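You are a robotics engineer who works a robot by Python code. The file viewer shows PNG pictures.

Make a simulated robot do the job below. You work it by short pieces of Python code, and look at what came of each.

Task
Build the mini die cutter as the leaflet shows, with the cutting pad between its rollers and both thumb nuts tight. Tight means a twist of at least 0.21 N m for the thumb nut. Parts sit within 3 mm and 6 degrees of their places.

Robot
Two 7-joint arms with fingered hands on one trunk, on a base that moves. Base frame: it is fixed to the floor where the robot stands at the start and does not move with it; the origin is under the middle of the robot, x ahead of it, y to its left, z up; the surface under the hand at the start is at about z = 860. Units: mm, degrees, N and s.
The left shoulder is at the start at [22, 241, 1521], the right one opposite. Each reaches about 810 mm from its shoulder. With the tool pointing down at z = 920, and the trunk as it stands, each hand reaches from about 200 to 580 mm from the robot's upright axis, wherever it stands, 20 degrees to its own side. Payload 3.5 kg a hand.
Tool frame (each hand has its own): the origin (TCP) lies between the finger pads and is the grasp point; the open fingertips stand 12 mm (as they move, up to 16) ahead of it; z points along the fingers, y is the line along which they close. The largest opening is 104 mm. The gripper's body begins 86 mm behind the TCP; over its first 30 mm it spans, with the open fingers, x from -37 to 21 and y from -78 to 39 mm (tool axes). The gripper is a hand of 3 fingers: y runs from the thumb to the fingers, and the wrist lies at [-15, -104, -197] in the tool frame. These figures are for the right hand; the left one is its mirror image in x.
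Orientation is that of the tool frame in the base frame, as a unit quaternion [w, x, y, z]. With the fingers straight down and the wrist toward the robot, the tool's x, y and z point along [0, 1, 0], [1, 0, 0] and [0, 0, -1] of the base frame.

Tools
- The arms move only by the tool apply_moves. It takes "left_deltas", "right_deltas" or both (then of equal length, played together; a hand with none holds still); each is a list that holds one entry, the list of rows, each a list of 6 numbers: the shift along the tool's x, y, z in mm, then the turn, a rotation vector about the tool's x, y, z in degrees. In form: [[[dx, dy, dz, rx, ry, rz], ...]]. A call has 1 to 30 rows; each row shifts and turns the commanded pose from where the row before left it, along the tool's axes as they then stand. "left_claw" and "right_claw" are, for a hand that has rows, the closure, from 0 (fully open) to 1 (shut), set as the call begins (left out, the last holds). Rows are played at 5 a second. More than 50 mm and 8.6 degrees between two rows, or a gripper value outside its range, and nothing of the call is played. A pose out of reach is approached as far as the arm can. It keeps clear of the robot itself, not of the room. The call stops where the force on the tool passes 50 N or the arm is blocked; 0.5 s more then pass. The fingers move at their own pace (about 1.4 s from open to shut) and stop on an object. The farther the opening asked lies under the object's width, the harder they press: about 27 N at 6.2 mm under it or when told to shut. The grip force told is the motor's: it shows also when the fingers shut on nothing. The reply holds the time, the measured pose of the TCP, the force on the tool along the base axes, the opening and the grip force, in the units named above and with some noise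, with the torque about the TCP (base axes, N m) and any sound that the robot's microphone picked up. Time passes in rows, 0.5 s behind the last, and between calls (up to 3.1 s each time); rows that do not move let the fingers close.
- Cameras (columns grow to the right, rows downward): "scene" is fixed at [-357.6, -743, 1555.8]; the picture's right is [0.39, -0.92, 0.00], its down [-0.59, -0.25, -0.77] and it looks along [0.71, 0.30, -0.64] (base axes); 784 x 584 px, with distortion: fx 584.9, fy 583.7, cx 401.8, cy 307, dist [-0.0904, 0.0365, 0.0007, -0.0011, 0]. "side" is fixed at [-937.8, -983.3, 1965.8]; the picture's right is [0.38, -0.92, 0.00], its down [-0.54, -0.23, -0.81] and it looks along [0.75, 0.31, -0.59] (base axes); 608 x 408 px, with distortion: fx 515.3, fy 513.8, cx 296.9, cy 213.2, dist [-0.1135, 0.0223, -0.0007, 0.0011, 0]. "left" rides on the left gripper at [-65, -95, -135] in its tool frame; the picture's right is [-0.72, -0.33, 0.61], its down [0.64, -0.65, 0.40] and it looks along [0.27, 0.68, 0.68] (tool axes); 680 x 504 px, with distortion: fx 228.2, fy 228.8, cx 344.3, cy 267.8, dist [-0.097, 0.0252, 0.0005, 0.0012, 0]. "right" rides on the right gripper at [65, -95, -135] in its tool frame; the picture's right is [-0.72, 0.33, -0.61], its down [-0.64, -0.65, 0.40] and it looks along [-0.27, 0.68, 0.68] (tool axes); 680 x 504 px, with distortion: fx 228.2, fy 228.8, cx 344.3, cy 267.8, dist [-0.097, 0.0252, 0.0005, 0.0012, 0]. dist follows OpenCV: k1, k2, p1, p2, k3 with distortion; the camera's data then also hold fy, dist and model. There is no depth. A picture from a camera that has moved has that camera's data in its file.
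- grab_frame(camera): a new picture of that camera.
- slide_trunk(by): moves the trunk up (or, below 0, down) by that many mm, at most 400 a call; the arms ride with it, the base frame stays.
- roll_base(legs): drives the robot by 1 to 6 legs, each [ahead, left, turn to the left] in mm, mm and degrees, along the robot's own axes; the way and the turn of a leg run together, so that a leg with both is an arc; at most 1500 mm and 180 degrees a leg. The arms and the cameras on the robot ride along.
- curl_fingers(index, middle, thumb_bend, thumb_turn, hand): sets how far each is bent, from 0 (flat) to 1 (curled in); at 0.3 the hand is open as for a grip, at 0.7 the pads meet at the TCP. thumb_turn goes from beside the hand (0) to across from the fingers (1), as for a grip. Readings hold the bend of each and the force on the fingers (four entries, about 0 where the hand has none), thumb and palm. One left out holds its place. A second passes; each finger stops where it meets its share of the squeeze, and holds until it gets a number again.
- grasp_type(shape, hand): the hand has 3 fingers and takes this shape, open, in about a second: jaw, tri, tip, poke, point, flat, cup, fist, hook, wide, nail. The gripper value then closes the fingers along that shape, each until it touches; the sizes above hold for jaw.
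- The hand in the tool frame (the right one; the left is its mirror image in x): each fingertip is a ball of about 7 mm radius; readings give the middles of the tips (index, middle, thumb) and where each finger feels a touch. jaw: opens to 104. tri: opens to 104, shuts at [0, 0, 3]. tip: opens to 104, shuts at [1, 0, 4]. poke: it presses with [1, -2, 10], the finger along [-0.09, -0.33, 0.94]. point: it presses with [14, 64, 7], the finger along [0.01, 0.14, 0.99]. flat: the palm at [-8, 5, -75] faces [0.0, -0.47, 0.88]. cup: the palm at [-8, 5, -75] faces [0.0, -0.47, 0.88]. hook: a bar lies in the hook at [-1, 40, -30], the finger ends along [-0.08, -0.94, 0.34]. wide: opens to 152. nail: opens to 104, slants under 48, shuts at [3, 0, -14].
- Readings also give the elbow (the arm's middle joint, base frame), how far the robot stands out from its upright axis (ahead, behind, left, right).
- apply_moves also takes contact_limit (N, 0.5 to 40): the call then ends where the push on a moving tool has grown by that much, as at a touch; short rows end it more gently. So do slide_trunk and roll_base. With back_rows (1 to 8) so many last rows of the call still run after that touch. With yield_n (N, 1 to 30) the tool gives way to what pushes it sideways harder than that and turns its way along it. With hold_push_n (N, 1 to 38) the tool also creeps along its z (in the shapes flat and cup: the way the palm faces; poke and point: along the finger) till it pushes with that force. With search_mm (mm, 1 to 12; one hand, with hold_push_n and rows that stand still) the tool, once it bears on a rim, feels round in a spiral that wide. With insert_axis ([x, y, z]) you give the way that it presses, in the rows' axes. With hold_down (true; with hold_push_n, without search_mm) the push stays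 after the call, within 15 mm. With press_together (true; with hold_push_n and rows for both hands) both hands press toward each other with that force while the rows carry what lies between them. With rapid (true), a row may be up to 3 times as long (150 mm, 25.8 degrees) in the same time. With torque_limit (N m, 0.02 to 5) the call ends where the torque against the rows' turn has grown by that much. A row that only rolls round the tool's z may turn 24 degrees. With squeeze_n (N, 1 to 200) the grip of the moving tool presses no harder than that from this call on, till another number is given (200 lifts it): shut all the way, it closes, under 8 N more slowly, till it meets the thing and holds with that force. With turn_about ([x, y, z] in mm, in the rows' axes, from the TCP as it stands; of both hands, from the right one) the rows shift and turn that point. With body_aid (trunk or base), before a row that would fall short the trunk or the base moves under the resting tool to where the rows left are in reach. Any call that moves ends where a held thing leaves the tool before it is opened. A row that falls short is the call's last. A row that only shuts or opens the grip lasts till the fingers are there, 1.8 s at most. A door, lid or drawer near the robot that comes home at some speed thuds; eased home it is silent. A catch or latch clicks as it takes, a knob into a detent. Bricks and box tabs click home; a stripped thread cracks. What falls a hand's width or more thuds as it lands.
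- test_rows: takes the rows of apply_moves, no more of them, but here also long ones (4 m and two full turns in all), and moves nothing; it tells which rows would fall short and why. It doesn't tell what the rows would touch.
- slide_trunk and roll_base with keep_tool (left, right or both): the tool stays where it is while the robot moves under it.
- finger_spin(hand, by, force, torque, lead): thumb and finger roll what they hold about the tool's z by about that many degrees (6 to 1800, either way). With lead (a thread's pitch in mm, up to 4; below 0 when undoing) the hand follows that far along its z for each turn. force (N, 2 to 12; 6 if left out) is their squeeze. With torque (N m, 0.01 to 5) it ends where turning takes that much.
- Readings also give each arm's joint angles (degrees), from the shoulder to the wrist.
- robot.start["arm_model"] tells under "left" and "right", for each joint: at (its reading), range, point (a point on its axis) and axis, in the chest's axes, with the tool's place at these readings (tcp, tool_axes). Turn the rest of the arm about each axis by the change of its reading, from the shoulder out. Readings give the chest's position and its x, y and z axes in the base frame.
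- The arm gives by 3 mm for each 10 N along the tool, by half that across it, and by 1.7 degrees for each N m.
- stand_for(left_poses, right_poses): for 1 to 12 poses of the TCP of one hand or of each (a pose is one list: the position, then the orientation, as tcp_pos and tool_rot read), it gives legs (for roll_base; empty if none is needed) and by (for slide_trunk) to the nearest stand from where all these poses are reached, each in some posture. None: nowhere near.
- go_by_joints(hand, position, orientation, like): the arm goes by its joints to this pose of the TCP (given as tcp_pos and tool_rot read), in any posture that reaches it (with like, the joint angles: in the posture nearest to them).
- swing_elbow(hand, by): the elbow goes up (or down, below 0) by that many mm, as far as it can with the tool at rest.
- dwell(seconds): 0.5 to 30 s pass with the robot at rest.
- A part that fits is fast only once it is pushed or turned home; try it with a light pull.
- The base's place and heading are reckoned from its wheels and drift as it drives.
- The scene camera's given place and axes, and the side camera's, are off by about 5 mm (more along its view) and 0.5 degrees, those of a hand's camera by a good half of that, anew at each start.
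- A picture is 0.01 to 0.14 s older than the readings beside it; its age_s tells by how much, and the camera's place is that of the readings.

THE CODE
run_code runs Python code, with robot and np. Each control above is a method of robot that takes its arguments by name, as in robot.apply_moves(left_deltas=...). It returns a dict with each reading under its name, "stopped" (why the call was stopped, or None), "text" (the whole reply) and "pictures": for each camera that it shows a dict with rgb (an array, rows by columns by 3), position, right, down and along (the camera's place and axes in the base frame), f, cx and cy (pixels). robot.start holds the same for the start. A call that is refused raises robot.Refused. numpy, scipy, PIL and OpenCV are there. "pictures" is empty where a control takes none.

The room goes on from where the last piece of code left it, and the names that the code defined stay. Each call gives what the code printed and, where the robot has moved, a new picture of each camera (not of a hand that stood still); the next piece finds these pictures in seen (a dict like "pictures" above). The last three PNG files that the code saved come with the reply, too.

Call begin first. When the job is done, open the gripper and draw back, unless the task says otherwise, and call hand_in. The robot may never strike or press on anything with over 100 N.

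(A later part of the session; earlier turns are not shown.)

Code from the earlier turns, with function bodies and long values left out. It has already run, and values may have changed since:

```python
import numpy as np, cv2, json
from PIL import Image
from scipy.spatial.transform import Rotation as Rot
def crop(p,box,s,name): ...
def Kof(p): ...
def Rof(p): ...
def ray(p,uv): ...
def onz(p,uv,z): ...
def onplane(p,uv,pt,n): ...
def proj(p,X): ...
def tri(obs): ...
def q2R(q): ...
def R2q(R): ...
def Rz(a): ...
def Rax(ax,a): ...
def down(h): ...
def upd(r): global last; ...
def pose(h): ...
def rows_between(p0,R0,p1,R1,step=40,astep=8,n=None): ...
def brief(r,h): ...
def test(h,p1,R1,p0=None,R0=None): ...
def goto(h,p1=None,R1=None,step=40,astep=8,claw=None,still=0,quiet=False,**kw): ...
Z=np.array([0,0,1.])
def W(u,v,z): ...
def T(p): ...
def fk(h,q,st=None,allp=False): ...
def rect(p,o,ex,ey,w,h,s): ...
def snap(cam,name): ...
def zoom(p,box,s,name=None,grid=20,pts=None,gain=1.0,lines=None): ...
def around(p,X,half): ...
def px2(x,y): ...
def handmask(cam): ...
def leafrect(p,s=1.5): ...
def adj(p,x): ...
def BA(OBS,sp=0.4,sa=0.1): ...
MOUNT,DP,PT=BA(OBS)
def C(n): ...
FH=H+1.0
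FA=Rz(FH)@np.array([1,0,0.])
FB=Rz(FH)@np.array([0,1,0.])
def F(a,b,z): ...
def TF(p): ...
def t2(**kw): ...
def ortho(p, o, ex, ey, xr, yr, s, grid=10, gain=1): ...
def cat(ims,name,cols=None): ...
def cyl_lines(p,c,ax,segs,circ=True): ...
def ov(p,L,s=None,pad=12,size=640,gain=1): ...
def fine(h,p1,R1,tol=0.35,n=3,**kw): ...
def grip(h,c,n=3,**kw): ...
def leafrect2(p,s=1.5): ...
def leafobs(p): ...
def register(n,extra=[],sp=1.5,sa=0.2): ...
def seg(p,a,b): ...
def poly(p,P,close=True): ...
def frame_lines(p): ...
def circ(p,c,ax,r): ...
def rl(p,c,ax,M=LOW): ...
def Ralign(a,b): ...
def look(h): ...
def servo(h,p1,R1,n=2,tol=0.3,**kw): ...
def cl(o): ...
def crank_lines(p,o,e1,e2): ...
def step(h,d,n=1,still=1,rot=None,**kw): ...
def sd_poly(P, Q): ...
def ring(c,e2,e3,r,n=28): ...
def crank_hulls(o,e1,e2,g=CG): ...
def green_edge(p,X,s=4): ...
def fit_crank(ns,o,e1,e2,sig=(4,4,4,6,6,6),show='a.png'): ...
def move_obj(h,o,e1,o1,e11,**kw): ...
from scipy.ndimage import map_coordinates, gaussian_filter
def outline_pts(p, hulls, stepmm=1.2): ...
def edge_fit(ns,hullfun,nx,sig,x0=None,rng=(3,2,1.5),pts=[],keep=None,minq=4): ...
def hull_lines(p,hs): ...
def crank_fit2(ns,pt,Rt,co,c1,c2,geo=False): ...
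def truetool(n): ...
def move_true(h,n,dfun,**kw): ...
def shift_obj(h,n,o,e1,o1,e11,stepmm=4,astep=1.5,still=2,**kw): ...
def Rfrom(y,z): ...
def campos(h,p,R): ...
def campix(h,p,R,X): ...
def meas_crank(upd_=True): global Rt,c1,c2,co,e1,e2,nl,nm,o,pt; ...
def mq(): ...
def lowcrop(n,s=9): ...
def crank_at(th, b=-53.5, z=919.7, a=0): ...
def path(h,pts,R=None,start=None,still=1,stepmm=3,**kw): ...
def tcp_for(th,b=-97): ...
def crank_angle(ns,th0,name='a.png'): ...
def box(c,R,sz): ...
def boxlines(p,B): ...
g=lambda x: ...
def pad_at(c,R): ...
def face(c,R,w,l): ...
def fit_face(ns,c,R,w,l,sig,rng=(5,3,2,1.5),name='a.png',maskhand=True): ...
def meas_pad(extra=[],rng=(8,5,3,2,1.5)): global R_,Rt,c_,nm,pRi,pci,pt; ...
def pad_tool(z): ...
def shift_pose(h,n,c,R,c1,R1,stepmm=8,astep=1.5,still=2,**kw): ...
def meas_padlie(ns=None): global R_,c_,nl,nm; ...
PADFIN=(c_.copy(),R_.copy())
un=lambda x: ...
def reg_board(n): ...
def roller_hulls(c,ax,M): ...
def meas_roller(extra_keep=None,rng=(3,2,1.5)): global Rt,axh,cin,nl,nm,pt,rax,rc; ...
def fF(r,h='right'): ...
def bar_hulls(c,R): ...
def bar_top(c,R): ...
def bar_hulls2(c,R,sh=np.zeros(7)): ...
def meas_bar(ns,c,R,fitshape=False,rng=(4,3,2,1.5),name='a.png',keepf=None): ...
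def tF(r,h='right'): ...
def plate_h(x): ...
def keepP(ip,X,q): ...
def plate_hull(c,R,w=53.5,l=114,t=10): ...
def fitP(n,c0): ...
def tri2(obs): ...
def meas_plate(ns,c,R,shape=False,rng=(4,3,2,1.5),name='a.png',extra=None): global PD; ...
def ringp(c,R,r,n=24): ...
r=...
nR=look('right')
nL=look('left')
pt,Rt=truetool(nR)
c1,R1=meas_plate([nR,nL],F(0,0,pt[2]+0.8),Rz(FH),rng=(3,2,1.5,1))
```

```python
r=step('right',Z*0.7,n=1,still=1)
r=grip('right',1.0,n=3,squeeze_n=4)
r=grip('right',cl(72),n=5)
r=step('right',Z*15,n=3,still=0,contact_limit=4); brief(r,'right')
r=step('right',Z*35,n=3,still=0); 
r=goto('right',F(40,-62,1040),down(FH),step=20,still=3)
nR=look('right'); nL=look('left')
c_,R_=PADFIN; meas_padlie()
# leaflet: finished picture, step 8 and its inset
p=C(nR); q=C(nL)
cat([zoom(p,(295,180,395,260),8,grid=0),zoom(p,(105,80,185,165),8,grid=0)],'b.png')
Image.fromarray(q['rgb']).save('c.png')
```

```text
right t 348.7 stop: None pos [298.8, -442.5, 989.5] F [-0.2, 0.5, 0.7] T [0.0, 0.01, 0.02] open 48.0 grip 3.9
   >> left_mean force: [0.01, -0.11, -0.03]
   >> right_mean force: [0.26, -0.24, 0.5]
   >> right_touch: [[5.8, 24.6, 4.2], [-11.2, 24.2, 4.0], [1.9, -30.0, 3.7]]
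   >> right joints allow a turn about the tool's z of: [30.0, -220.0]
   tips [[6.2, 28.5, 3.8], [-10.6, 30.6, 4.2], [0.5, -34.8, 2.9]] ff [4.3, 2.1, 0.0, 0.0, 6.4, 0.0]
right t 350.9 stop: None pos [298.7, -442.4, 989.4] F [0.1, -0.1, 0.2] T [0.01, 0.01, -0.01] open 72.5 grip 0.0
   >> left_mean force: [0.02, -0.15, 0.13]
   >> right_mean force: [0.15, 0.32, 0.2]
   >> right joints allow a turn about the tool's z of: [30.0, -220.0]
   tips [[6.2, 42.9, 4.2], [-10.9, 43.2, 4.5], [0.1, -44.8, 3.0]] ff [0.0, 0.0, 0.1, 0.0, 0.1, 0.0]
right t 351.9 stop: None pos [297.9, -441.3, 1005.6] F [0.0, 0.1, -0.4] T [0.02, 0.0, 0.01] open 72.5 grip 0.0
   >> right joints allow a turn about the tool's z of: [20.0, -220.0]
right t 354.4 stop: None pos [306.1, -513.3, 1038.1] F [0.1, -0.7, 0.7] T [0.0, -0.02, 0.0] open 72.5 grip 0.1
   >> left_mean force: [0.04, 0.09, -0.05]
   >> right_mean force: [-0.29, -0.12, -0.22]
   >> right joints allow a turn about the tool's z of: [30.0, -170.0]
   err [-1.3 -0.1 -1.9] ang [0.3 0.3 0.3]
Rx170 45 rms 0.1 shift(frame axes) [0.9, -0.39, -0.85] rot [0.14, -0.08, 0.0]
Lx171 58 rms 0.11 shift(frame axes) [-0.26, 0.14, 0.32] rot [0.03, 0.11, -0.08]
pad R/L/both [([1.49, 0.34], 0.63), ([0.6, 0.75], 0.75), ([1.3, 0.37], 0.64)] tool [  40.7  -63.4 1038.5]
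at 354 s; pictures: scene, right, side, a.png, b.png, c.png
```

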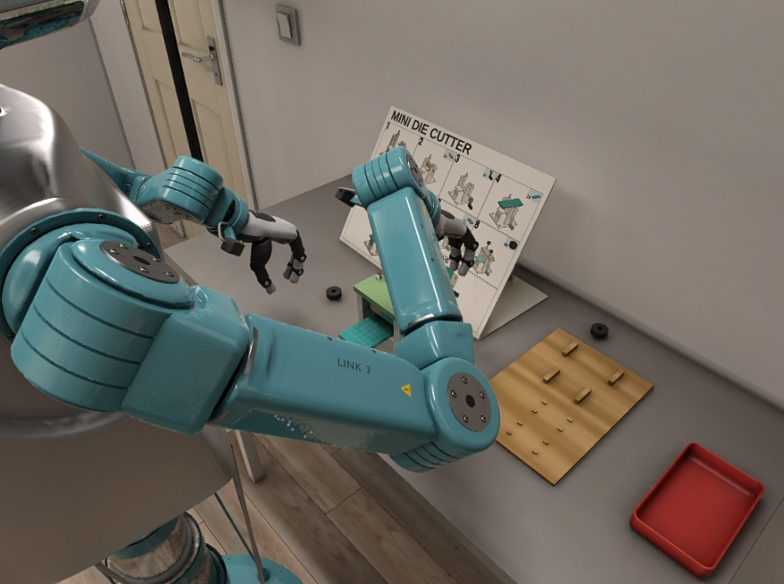

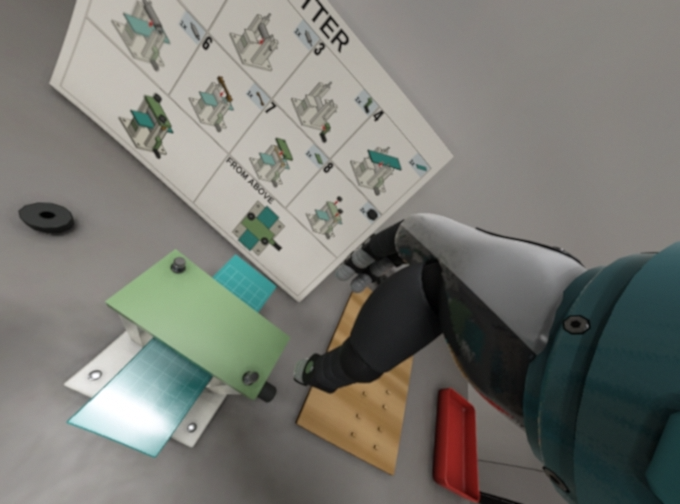

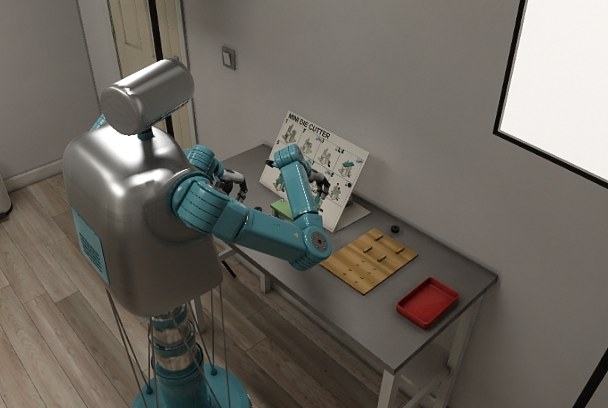

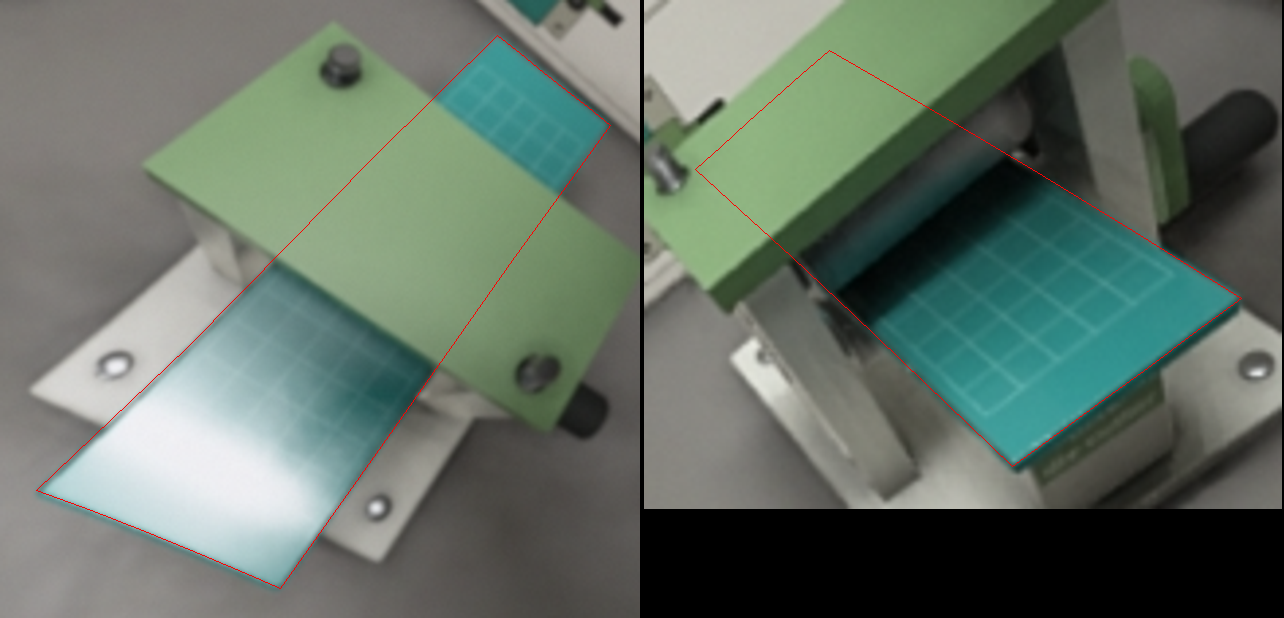

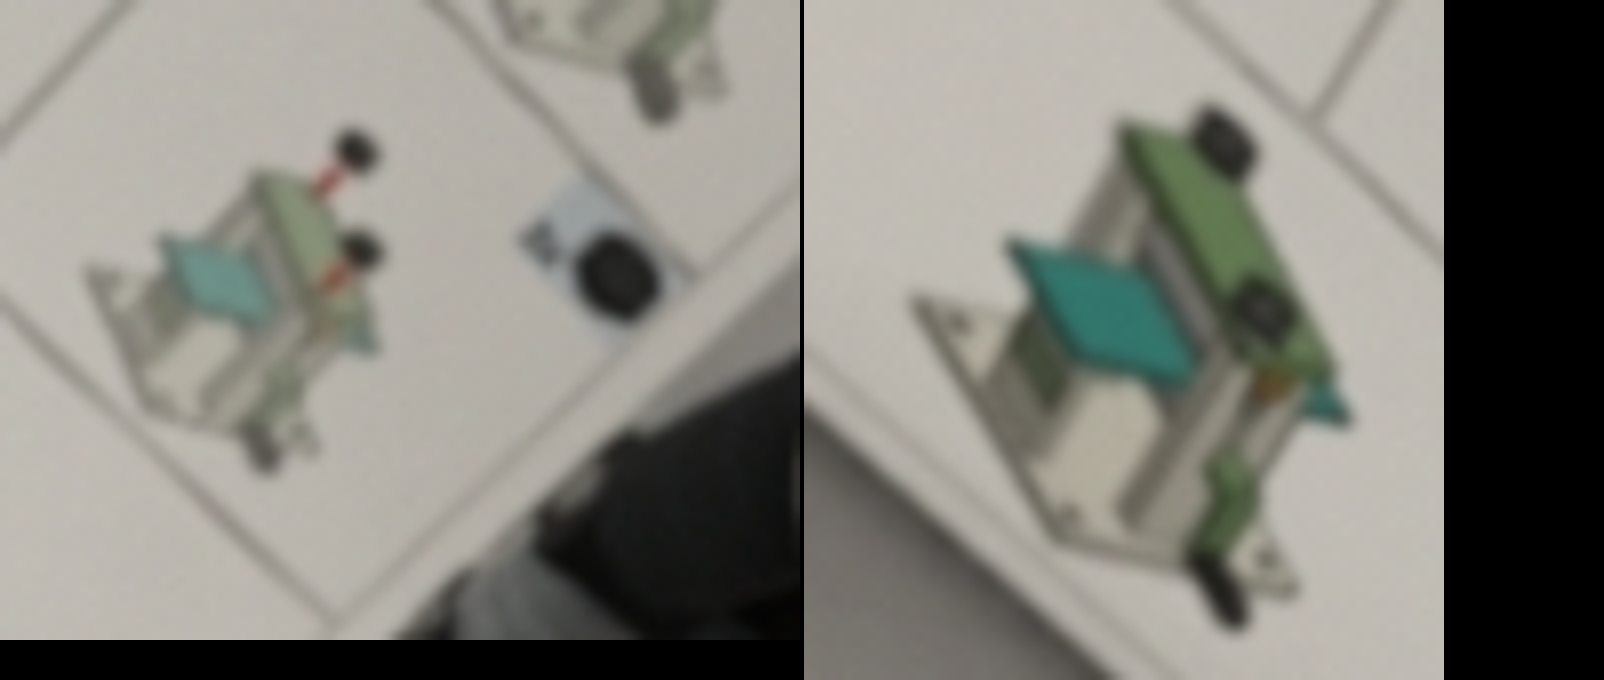

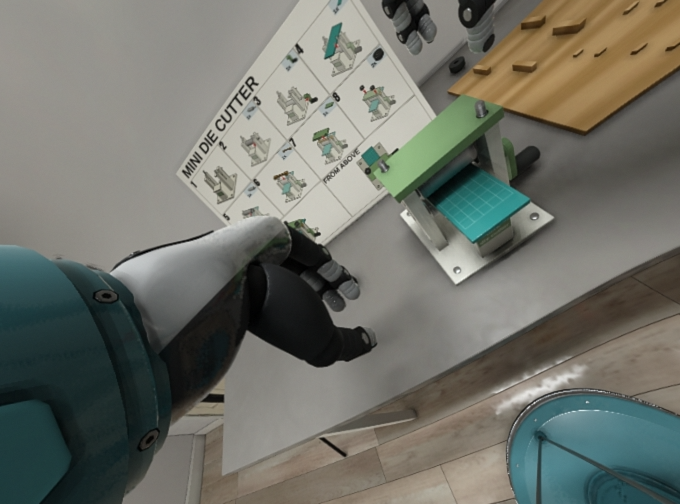

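```python
nPl=[nR,nL]
print(test('right',F(-20,-115,1020),down(FH+45)))
r=goto('right',F(-20,-115,1030),down(FH+45),step=20,claw=cl(10))
NL=PT['nL']; RL=down(FH-20)
print(test('left',NL+Z*60,RL))
r=goto('left',W(440,-95,1000),RL,step=25)
r=upd(robot.grasp_type(shape='tip',hand='left')); print(r['left_fingertips'],r['left_opening'],r['left_bend'])
r=goto('left',NL+Z*55,RL,step=20,claw=cl(46),still=3); print(r['left_fingertips'],r['left_opening'],r['left_bend'])
l1=look('left'); r1=look('right')
cat([ov(C(n),poly(C(n),ringp(NL,np.eye(3),14)),pad=12,size=700,gain=1.8) for n in (l1,r1)],'a.png')
```

```text
every row is in reach
right fingertips at the last pose, as now bent (base frame): [[270.0, -515.0, 1016.0], [276.0, -531.0, 1016.0], [190.0, -552.0, 1016.0]]
right t 356.1 stop: None pos [231.4, -536.4, 1030.6] F [-0.1, 0.4, 0.2] T [0.01, 0.0, -0.05] open 12.8 grip 1.5
   >> right joints allow a turn about the tool's z of: [70.0, -190.0]
   err [0.4 0.8 0.6] ang [ 0.2 -0.5 -0.5]
every row is in reach
left fingertips at the last pose, as now bent (base frame): [[405.0, -294.0, 933.0], [417.0, -281.0, 933.0], [380.0, -261.0, 934.0]]
left t 357.7 stop: None pos [360.7, -270.9, 1001.3] F [0.7, 0.4, 0.3] T [-0.01, -0.01, -0.02] open 25.5 grip 0.0
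   >> left joints allow a turn about the tool's z of: [210.0, -50.0]
   err [2.1 1.2 1.3] ang [0.1 0.  0.2]
[[0.7, 58.1, 2.6], [8.2, -2.2, -45.3], [0.2, -58.3, 1.6]] 93.1 [0.31, 0.91, 0.33, 0.97]
left t 360.2 stop: None pos [393.8, -277.3, 930.4] F [-0.9, -0.1, -0.4] T [0.02, -0.02, 0.0] open 42.6 grip 0.0
   >> left_mean force: [-0.15, 0.02, 0.0]
   >> right_mean force: [0.03, 0.24, 0.14]
   >> left joints allow a turn about the tool's z of: [190.0, -70.0]
   err [-1.1 -1.4 -0.6] ang [ 0.1  0.2 -0.2]
[[0.4, 26.0, 4.0], [9.3, -3.6, -47.8], [0.3, -26.6, 2.9]] 42.6 [0.55, 0.93, 0.54, 1.0]
Lx174 50 rms 0.06 shift(frame axes) [-0.4, -0.14, 0.04] rot [-0.02, -0.04, 0.08]
Rx175 34 rms 0.09 shift(frame axes) [1.96, 1.83, -0.27] rot [0.05, -0.01, -0.04]
at 360 s; pictures: scene, right, left, side, a.png
```

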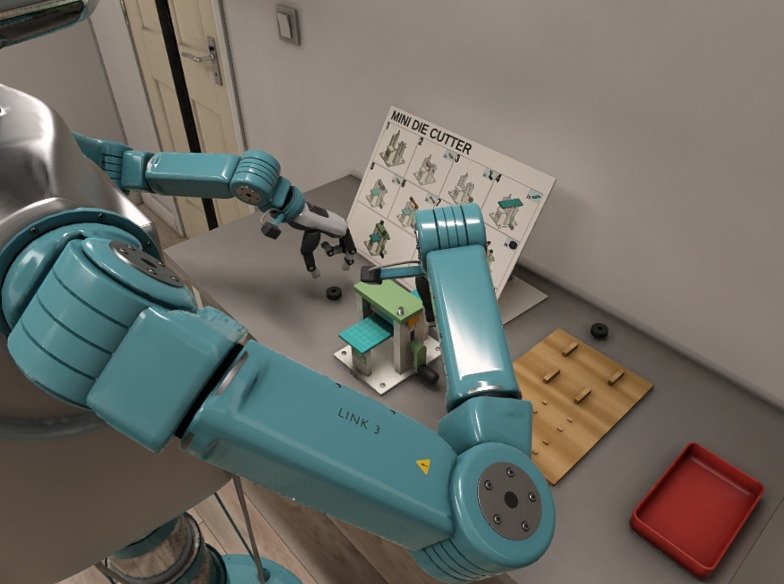

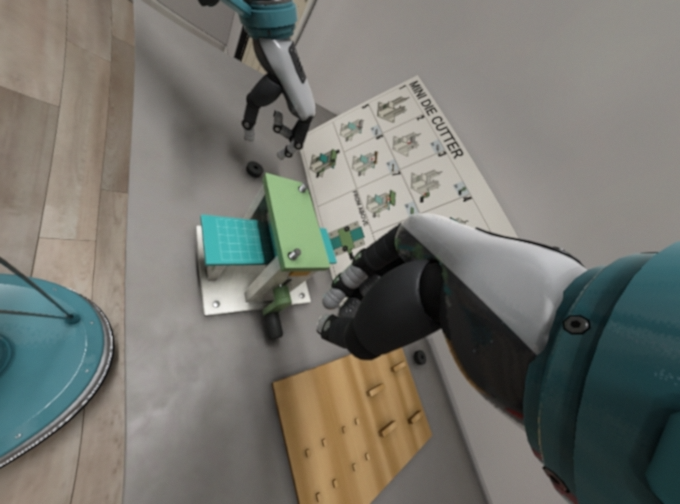

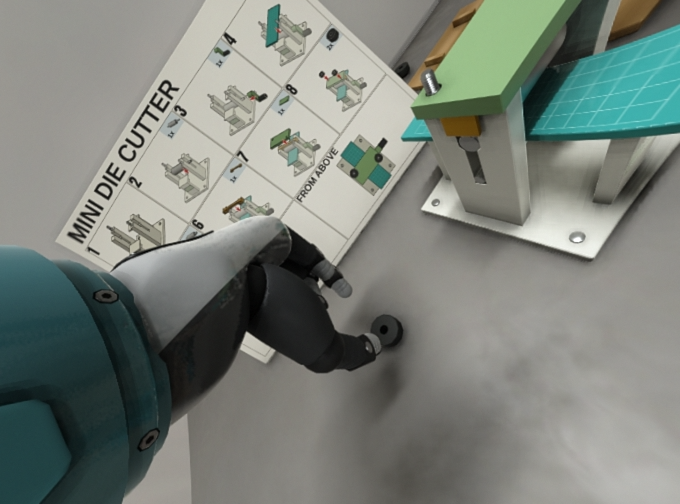

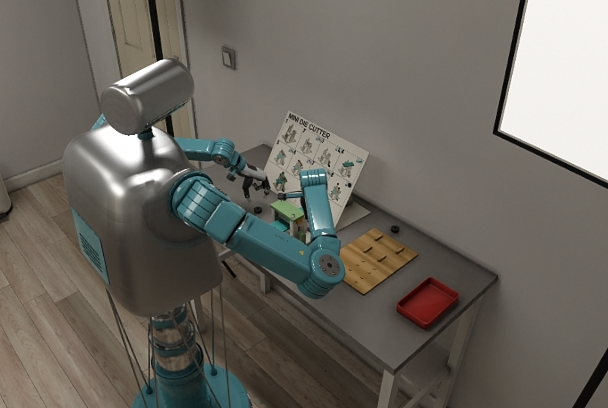

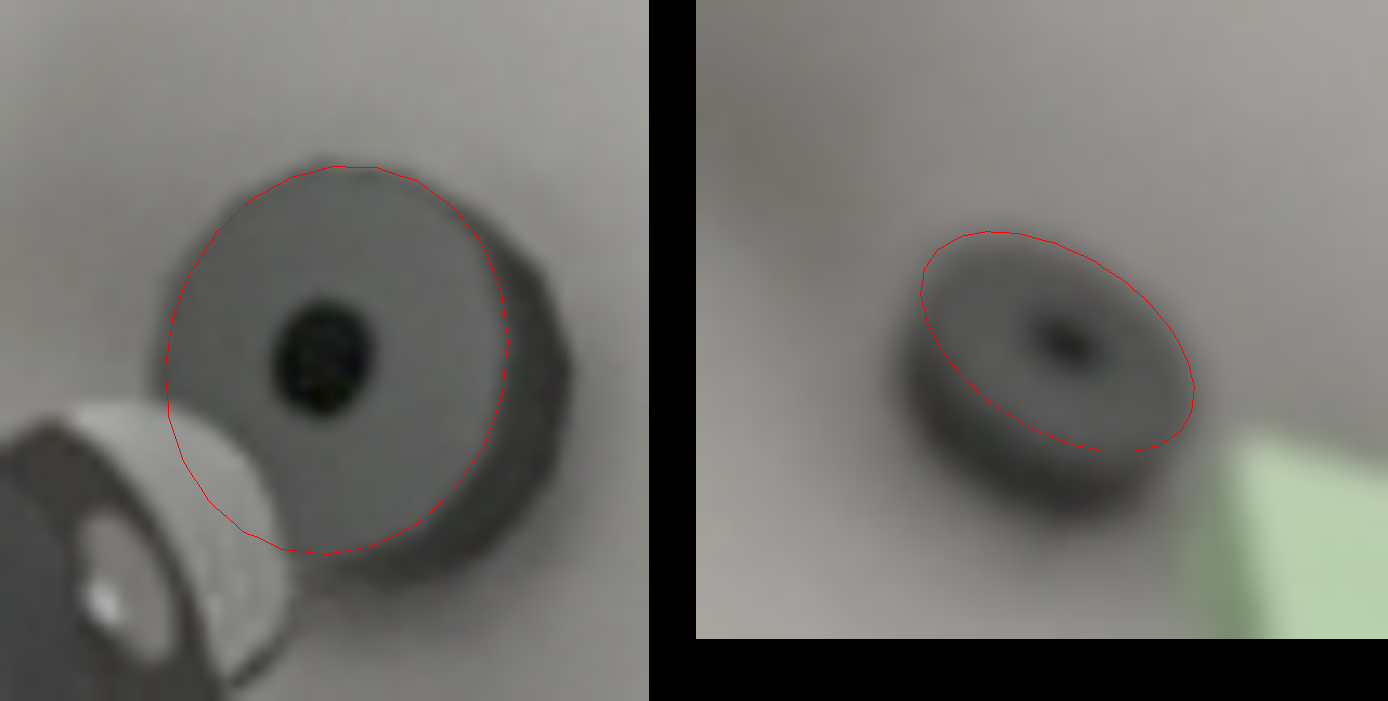

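```python
def nut_hull(c,R,r=14.2,t=11): return [np.vstack([ringp(c,R,r),ringp(c-R[:,2]*t,R,r)])]
ns=[l1,r1,'Rx168','Rx160','Rx170','Rx149']
def keepN(ip,X,q):
    if ip==0: return np.linalg.norm(q-np.array([372,345]),axis=1)>14
    return np.ones(len(q),bool)
x=edge_fit(ns,lambda x:nut_hull(NL+x[:3],np.eye(3),14.2+x[3],11+x[4]),5,[3]*5,keep=keepN,rng=(3,2,1.5,1))
NL2=NL+x[:3]; NRAD=14.2+x[3]; NTH=11+x[4]; print(T(NL2),NRAD,NTH)
cat([ov(C(n),hull_lines(C(n),nut_hull(NL2,np.eye(3),NRAD,NTH))+poly(C(n),ringp(NL2,np.eye(3),4)),pad=8,size=500,gain=2) for n in ns],'a.png',3)
p=C(l1); zoom(p,(400,50,560,230),6,grid=0).save('b.png')
```

```text
edge fit [0.98, 0.1, -0.85, 0.43, -0.19] n [42, 29, 54, 47, 73, 53] med 0.24
[475.3 -82.7 875.1] 14.625916891057942 10.805413994319185
at 360 s; pictures: a.png, b.png
```

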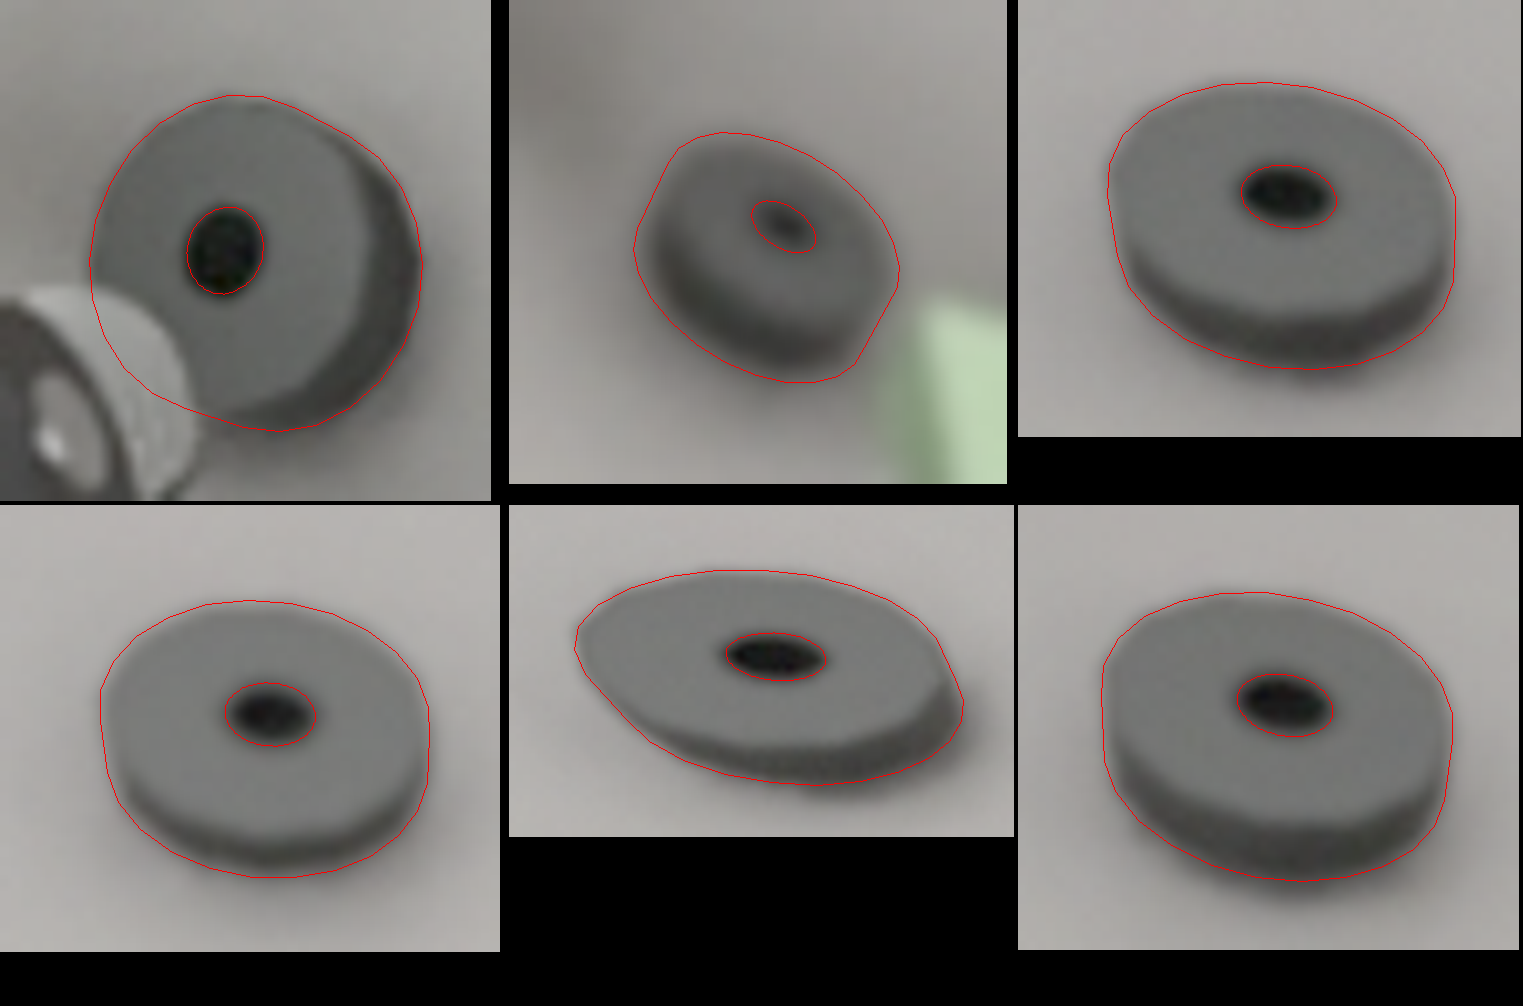

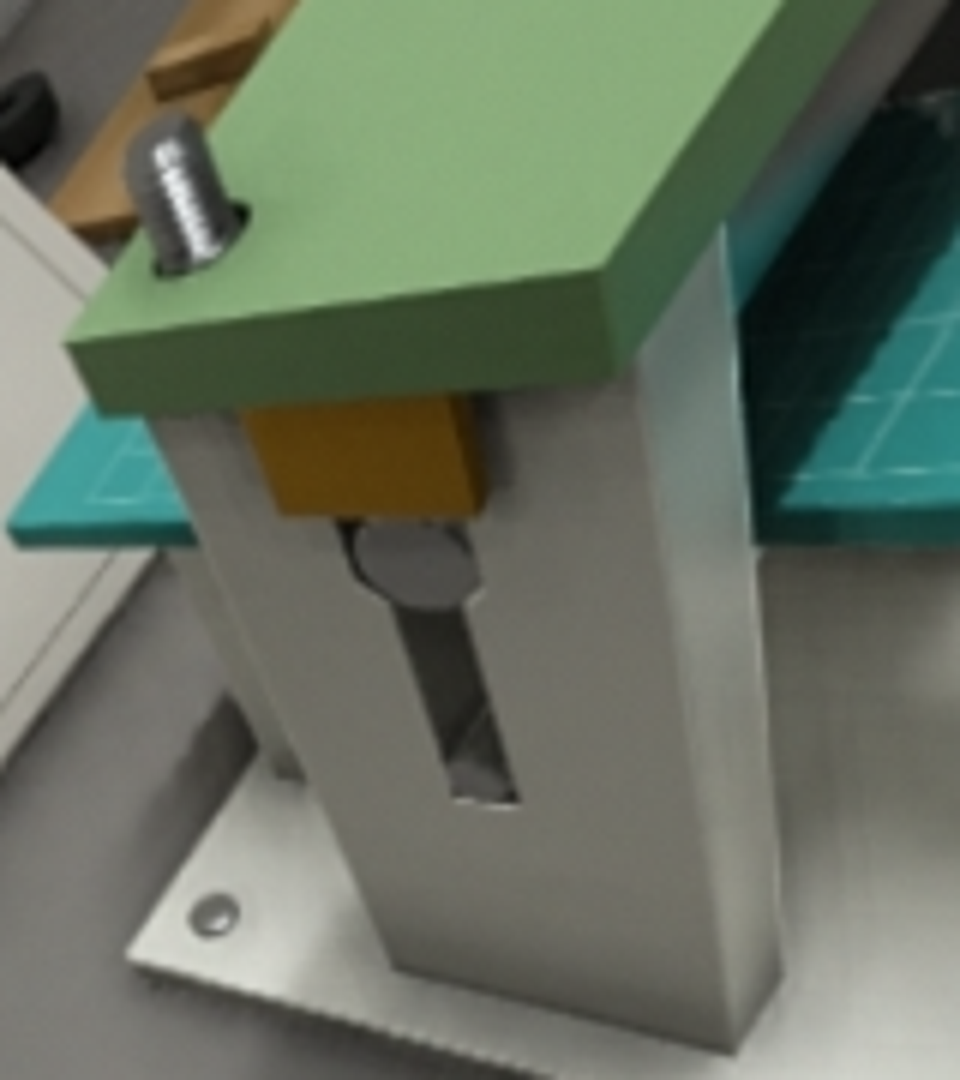

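```python
p=C(l1); S=F(17,45.2,0)
cam=p['position']; d=cam-S; d[2]=0; d/=np.linalg.norm(d); e=np.cross(Z,d)
zs=np.arange(988,1002,0.1); angs=np.radians(np.arange(-80,81,2))
X=np.array([[S+Z*z+3.9*(np.cos(a)*d+np.sin(a)*e) for a in angs] for z in zs[::-1]])
q=proj(p,X.reshape(-1,3)).reshape(len(zs),len(angs),2)
g=p['rgb'].astype(float).mean(-1); im=map_coordinates(g,[q[...,1],q[...,0]],order=3)
print('px per mm along z',np.linalg.norm(q[0,40]-q[-1,40])/14)
k=im.mean(0).argmax(); prof=im[:,max(k-4,0):k+5].mean(1)[::-1]
sel=(zs>990.5)&(zs<999); pr=prof[sel]-np.polyval(np.polyfit(zs[sel]-995,prof[sel],3),zs[sel]-995)
for P in [0.8,0.9,1,1.1,1.2,1.25,1.3,1.4,1.5,1.6,1.75,2,2.25,2.5,3]: print(P,round(abs((pr*np.exp(2j*np.pi*zs[sel]/P)).mean()),2),end='; ')
cat([Image.fromarray(np.clip(im,0,255).astype('u1')).convert('RGB').resize((486,840),Image.BICUBIC),Image.fromarray(p['rgb']).crop((416,64,446,100)).resize((700,840),Image.LANCZOS)],'a.png')
```

```text
px per mm along z 1.714885829817352
0.8 0.54; 0.9 0.74; 1 0.76; 1.1 0.55; 1.2 3.06; 1.25 3.29; 1.3 2.84; 1.4 1.48; 1.5 0.54; 1.6 0.81; 1.75 1.33; 2 0.13; 2.25 0.82; 2.5 0.65; 3 0.32;
at 360 s; pictures: a.png
```

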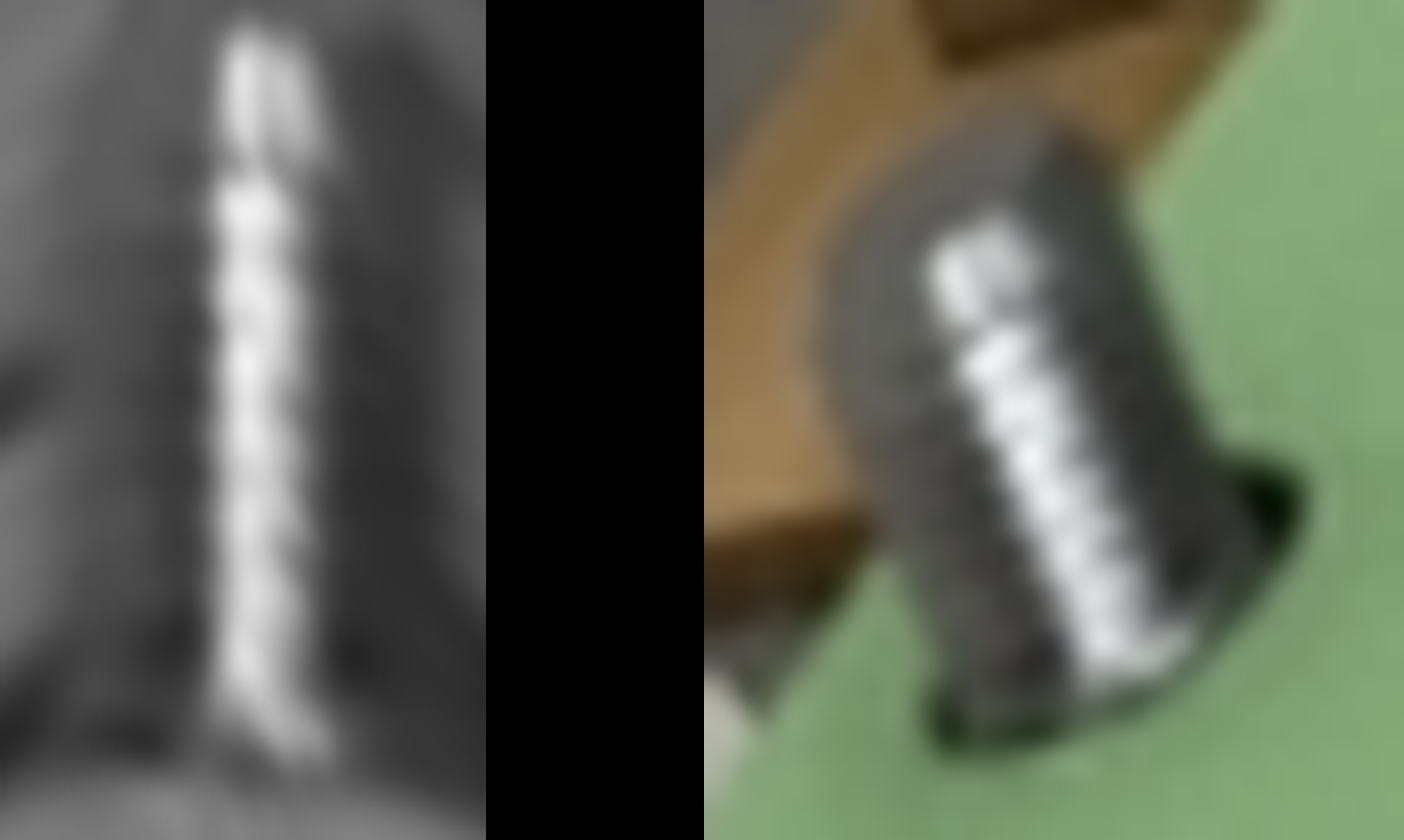

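```python
pt,Rt=truetool(l1); print(TF(pt)-TF(NL2),np.degrees(Rot.from_matrix(Rt@RL.T).as_rotvec()))
r=step('left',NL2+Z*15-pt,n=4,still=3); 
l2=look('left'); pt,Rt=truetool(l2); print(TF(pt)-TF(NL2),np.degrees(Rot.from_matrix(Rt@RL.T).as_rotvec()))
r=step('left',NL2-Z*1.2-pt-Rt[:,0]*0.3,n=5,still=3,contact_limit=3); brief(r,'left')
l3=look('left'); pt,Rt=truetool(l3); print('nut in tool',(NL2-pt)@Rt,np.degrees(Rot.from_matrix(Rt@RL.T).as_rotvec()),r['left_fingertips'])
cat([ov(C(n),hull_lines(C(n),nut_hull(NL2,np.eye(3),NRAD,NTH))+poly(C(n),ringp(NL2,np.eye(3),4)),pad=25,size=700,gain=1.8) for n in (l2,l3)],'a.png')
```

```text
[-2.5 -2.3 55.4] [ 0.1  0.1 -0.3]
Lx176 48 rms 0.05 shift(frame axes) [-0.35, 0.8, -0.1] rot [0.03, 0.03, -0.03]
[-0.4  0.5 14.7] [ 0.1  0.  -0.2]
left t 363.5 stop: None pos [397.1, -277.0, 873.6] F [0.3, 0.1, 0.1] T [-0.04, 0.03, -0.02] open 46.5 grip 0.0
   >> t: 363.5
   >> left_tcp_pos: [397.1, -277.0, 873.6]
   >> left_tool_rot: [-0.001, 0.921, 0.389, -0.001]
   >> left_ft_force: [0.3, 0.1, 0.1]
   >> left_mean force: [0.27, 0.22, 0.08]
   >> left_ft_torque: [-0.04, 0.03, -0.02]
   >> left_opening: 46.5
   >> left_grasp_force: 0.0
   >> left_shape: tip
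   >> left_bend: [0.52, 0.93, 0.51, 1.0]
   >> left_finger forces: [0.1, 0.1, 0.1, 0.0, 0.0, 0.1]
   >> left_fingertips: [[0.7, 30.5, 4.7], [8.5, -4.1, -47.3], [-0.4, -30.4, 2.4]]
   >> left_joint angles: [39.3, 38.5, -62.2, 101.2, 25.3, -57.6, 41.5]
   >> left_elbow: [254.6, 73.2, 1101.2]
   >> right_tcp_pos: [231.4, -536.3, 1031.0]
   >> right_tool_rot: [0.002, 0.571, 0.821, 0.003]
   >> right_ft_force: [0.2, -0.3, 0.1]
   >> right_mean force: [0.16, -0.17, 0.22]
   >> right_ft_torque: [0.01, 0.01, -0.02]
   >> right_opening: 12.5
   >> right_grasp_force: 4.3
   >> right_shape: jaw
   >> right_bend: [0.7, 0.67, 0.65, 1.0]
   >> right_finger forces: [0.0, 0.0, 0.1, 0.1, 0.0, 0.0]
   >> right_fingertips: [[6.1, 10.0, 2.6], [-10.9, 10.3, 3.2], [-0.9, -8.7, 0.6]]
   >> right_joint angles: [44.2, 46.6, -44.3, 120.3, 57.6, -72.5, 10.3]
   >> right_elbow: [-105.0, -697.7, 1146.4]
   >> left joints allow a turn about the tool's z of: [130.0, -160.0]
   >> trunk travel left (down, up): [-396.0, 358.0]
   >> robot x, y, heading: [-100.6, -210.1, -25.0]
   >> stands out: [528.0, 240.0, 483.0, 521.0]
   >> chest position: [-78.5, -220.3, 1301.7]
   >> chest axes: [[0.904, -0.4228, -0.0636], [0.4237, 0.9058, 0.0], [0.0576, -0.027, 0.998]]
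Lx177 45 rms 0.07 shift(frame axes) [-1.69, -0.38, 0.4] rot [0.02, 0.04, 0.02]
nut in tool [ 0.3 -0.6 -1.7] [ 0.  -0.  -0.2] [[0.7, 30.5, 4.7], [8.5, -4.1, -47.3], [-0.4, -30.4, 2.4]]
at 364 s; pictures: scene, left, side, a.png
```

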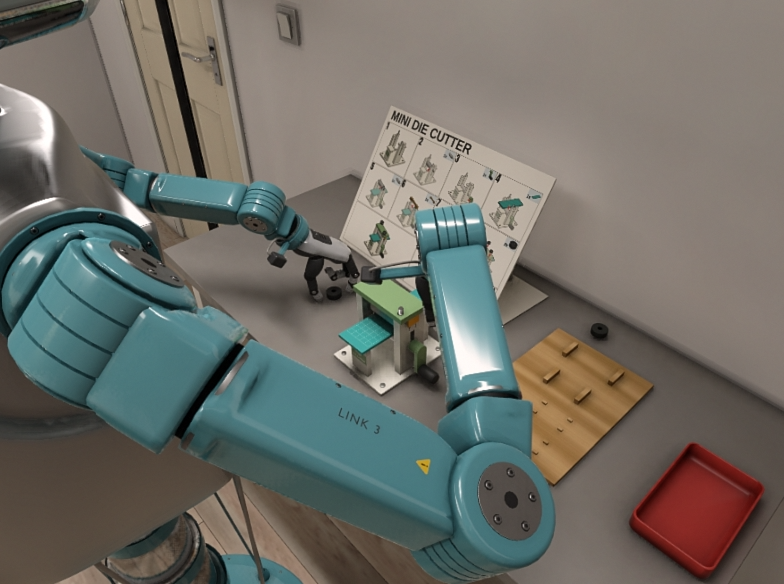

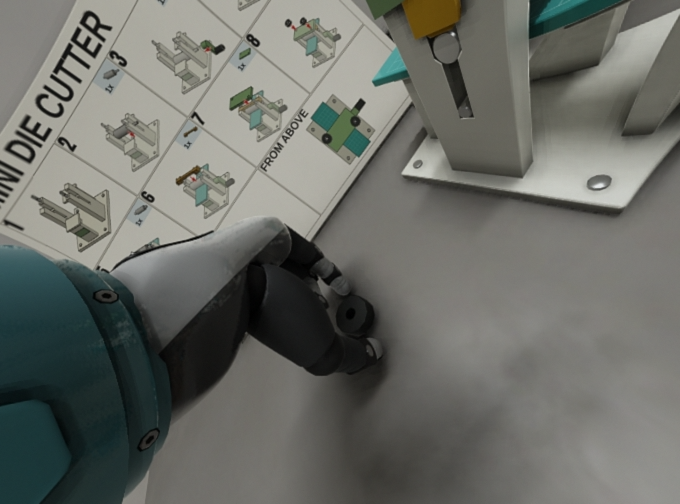

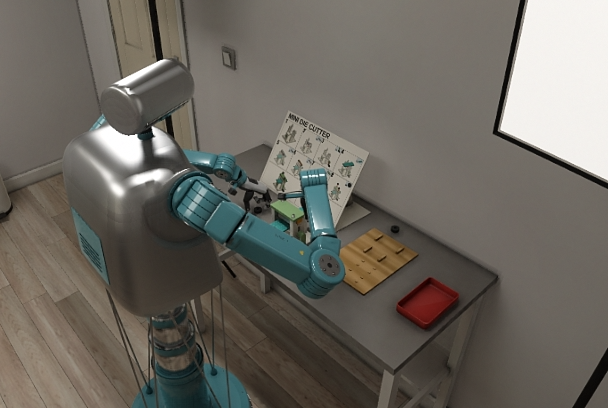

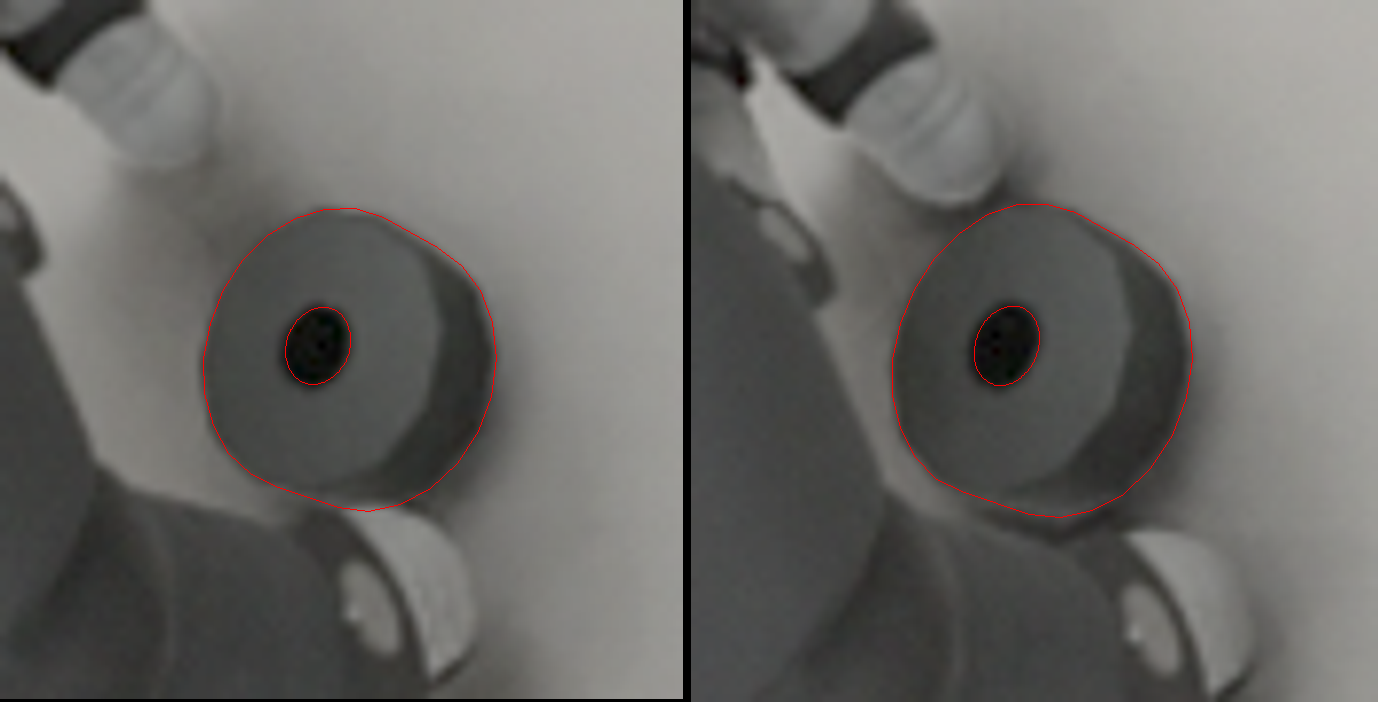

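```python
def brief(r,h):
    print(h,'t',r['t'],'stop:',r['stopped'],'pos',r[h+'_tcp_pos'],'F',r[h+'_ft_force'],'mean',r.get(h+'_mean force'),'T',r[h+'_ft_torque'],'open',r[h+'_opening'],'grip',r[h+'_grasp_force'], ('HEARD '+str(r['heard'])) if 'heard' in r else '')
r=grip('left',1.0,n=6,squeeze_n=6); print(r.get('left_touch'))
l4=look('left')
r=step('left',Z*24,n=4,still=3); brief(r,'left'); print(r['left_fingertips'],r.get('left_touch'))
l5=look('left')
def meas_nut(ns,c,R,name='a.png',sig=[2,2,2,8,8],rng=(3,2,1.5,1),mask=None,pad=20):
    un=lambda x:(c+R@x[:3],R@Rot.from_rotvec(np.radians([x[3],x[4],0])).as_matrix())
    def hf(x):
        return nut_hull(*un(x),NRAD,NTH)
    def keep(ip,X,q):
        return mask(ip,X,q) if mask else np.ones(len(q),bool)
    holes=[]
    for ip,n in enumerate(ns):
        p=C(n); q0=proj(p,c)[0]; g=gaussian_filter(p['rgb'].astype('f4').mean(-1),0.5)
        rr=np.linalg.norm(proj(p,ringp(c,R,4))-q0,axis=1).max()
        yy,xx=np.mgrid[0:g.shape[0],0:g.shape[1]]; m=np.hypot(xx-q0[0],yy-q0[1])<rr*1.5
        k=np.argmin(np.where(m,gaussian_filter(g,rr/3),1e9)); q0=np.array([k%g.shape[1],k//g.shape[1]],float)
        for it in range(3):
            dd=np.hypot(xx-q0[0],yy-q0[1]); m=dd<rr*1.35; bg=np.median(g[(dd>rr*1.2)&(dd<rr*1.7)]); lo=g[m].min()
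            w=np.clip((bg-g)/(bg-lo)-0.25,0,0.5)*m; q0=np.array([(w*xx).sum(),(w*yy).sum()])/w.sum()
        holes.append((ip,lambda x:un(x)[0],q0))
    x=edge_fit(ns,hf,5,sig,rng=rng,keep=keep,pts=holes)
    c1,R1=un(x); ax=R1[:,2]
    print('nut top',TF(c1),'tilt toward a,b (deg)',np.degrees([ax@FA,ax@FB]),'bottom',TF(c1-ax*15))
    if name: cat([ov(C(n),hull_lines(C(n),nut_hull(c1,R1,NRAD,NTH))+poly(C(n),ringp(c1,R1,4)),pad=pad,size=700,gain=1.8) for n in ns],name)
    return c1,R1
def pinchmask(n,c,which=0,w=0.62):
    pt,Rt=truetool(n)
    def m(ip,X,q):
        L=(X-c)@Rt; return abs(L[:,1])<NRAD*0.85 if ip==which else np.ones(len(q),bool)
    return m
pt,Rt=truetool(l5); c0=pt+Z*1.7
c1,R1=meas_nut([l5],c0,np.eye(3),sig=[2,2,0.5,8,8],mask=pinchmask(l5,c0)); print('in tool',(c1-pt)@Rt,R1[:,2]@Rt)
```

```text
left t 365.9 stop: None pos [397.2, -277.0, 873.7] F [-0.4, 0.5, 0.8] mean [-0.04, 0.02, 0.05] T [-0.02, 0.0, 0.01] open 27.0 grip 5.8 
   tips [[0.1, 18.6, 4.3], [8.7, -3.2, -56.1], [0.2, -20.4, 3.8]] ff [5.1, 0.1, 0.0, 0.0, 5.6, 0.1]
[[1.1, 14.7, 3.6], None, [-0.6, -14.8, 3.3]]
Lx178 45 rms 0.07 shift(frame axes) [-1.63, -0.39, 0.35] rot [0.01, 0.03, 0.01]
left t 367.4 stop: None pos [397.4, -275.4, 898.3] F [-0.3, 0.4, 1.1] mean [0.0, -0.18, 0.07] T [0.02, 0.01, 0.03] open 27.0 grip 5.6 
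[[0.1, 18.6, 4.3], [8.9, -1.9, -57.7], [0.2, -20.4, 3.8]] [[1.4, 14.9, 4.6], None, [0.8, -14.9, 3.1]]
Lx179 49 rms 0.06 shift(frame axes) [-0.81, -0.5, -0.93] rot [0.03, 0.11, 0.09]
edge fit [0.66, 0.89, 0.27, -0.31, 1.03] n [37] med 0.24
nut top [ 24.6 192.  900.1] tilt toward a,b (deg) [0.8 0.7] bottom [ 24.4 191.8 885.1]
in tool [ 1.1 -0.1 -2. ] [ 0.  0. -1.]
at 367 s; pictures: scene, left, side, a.png
```

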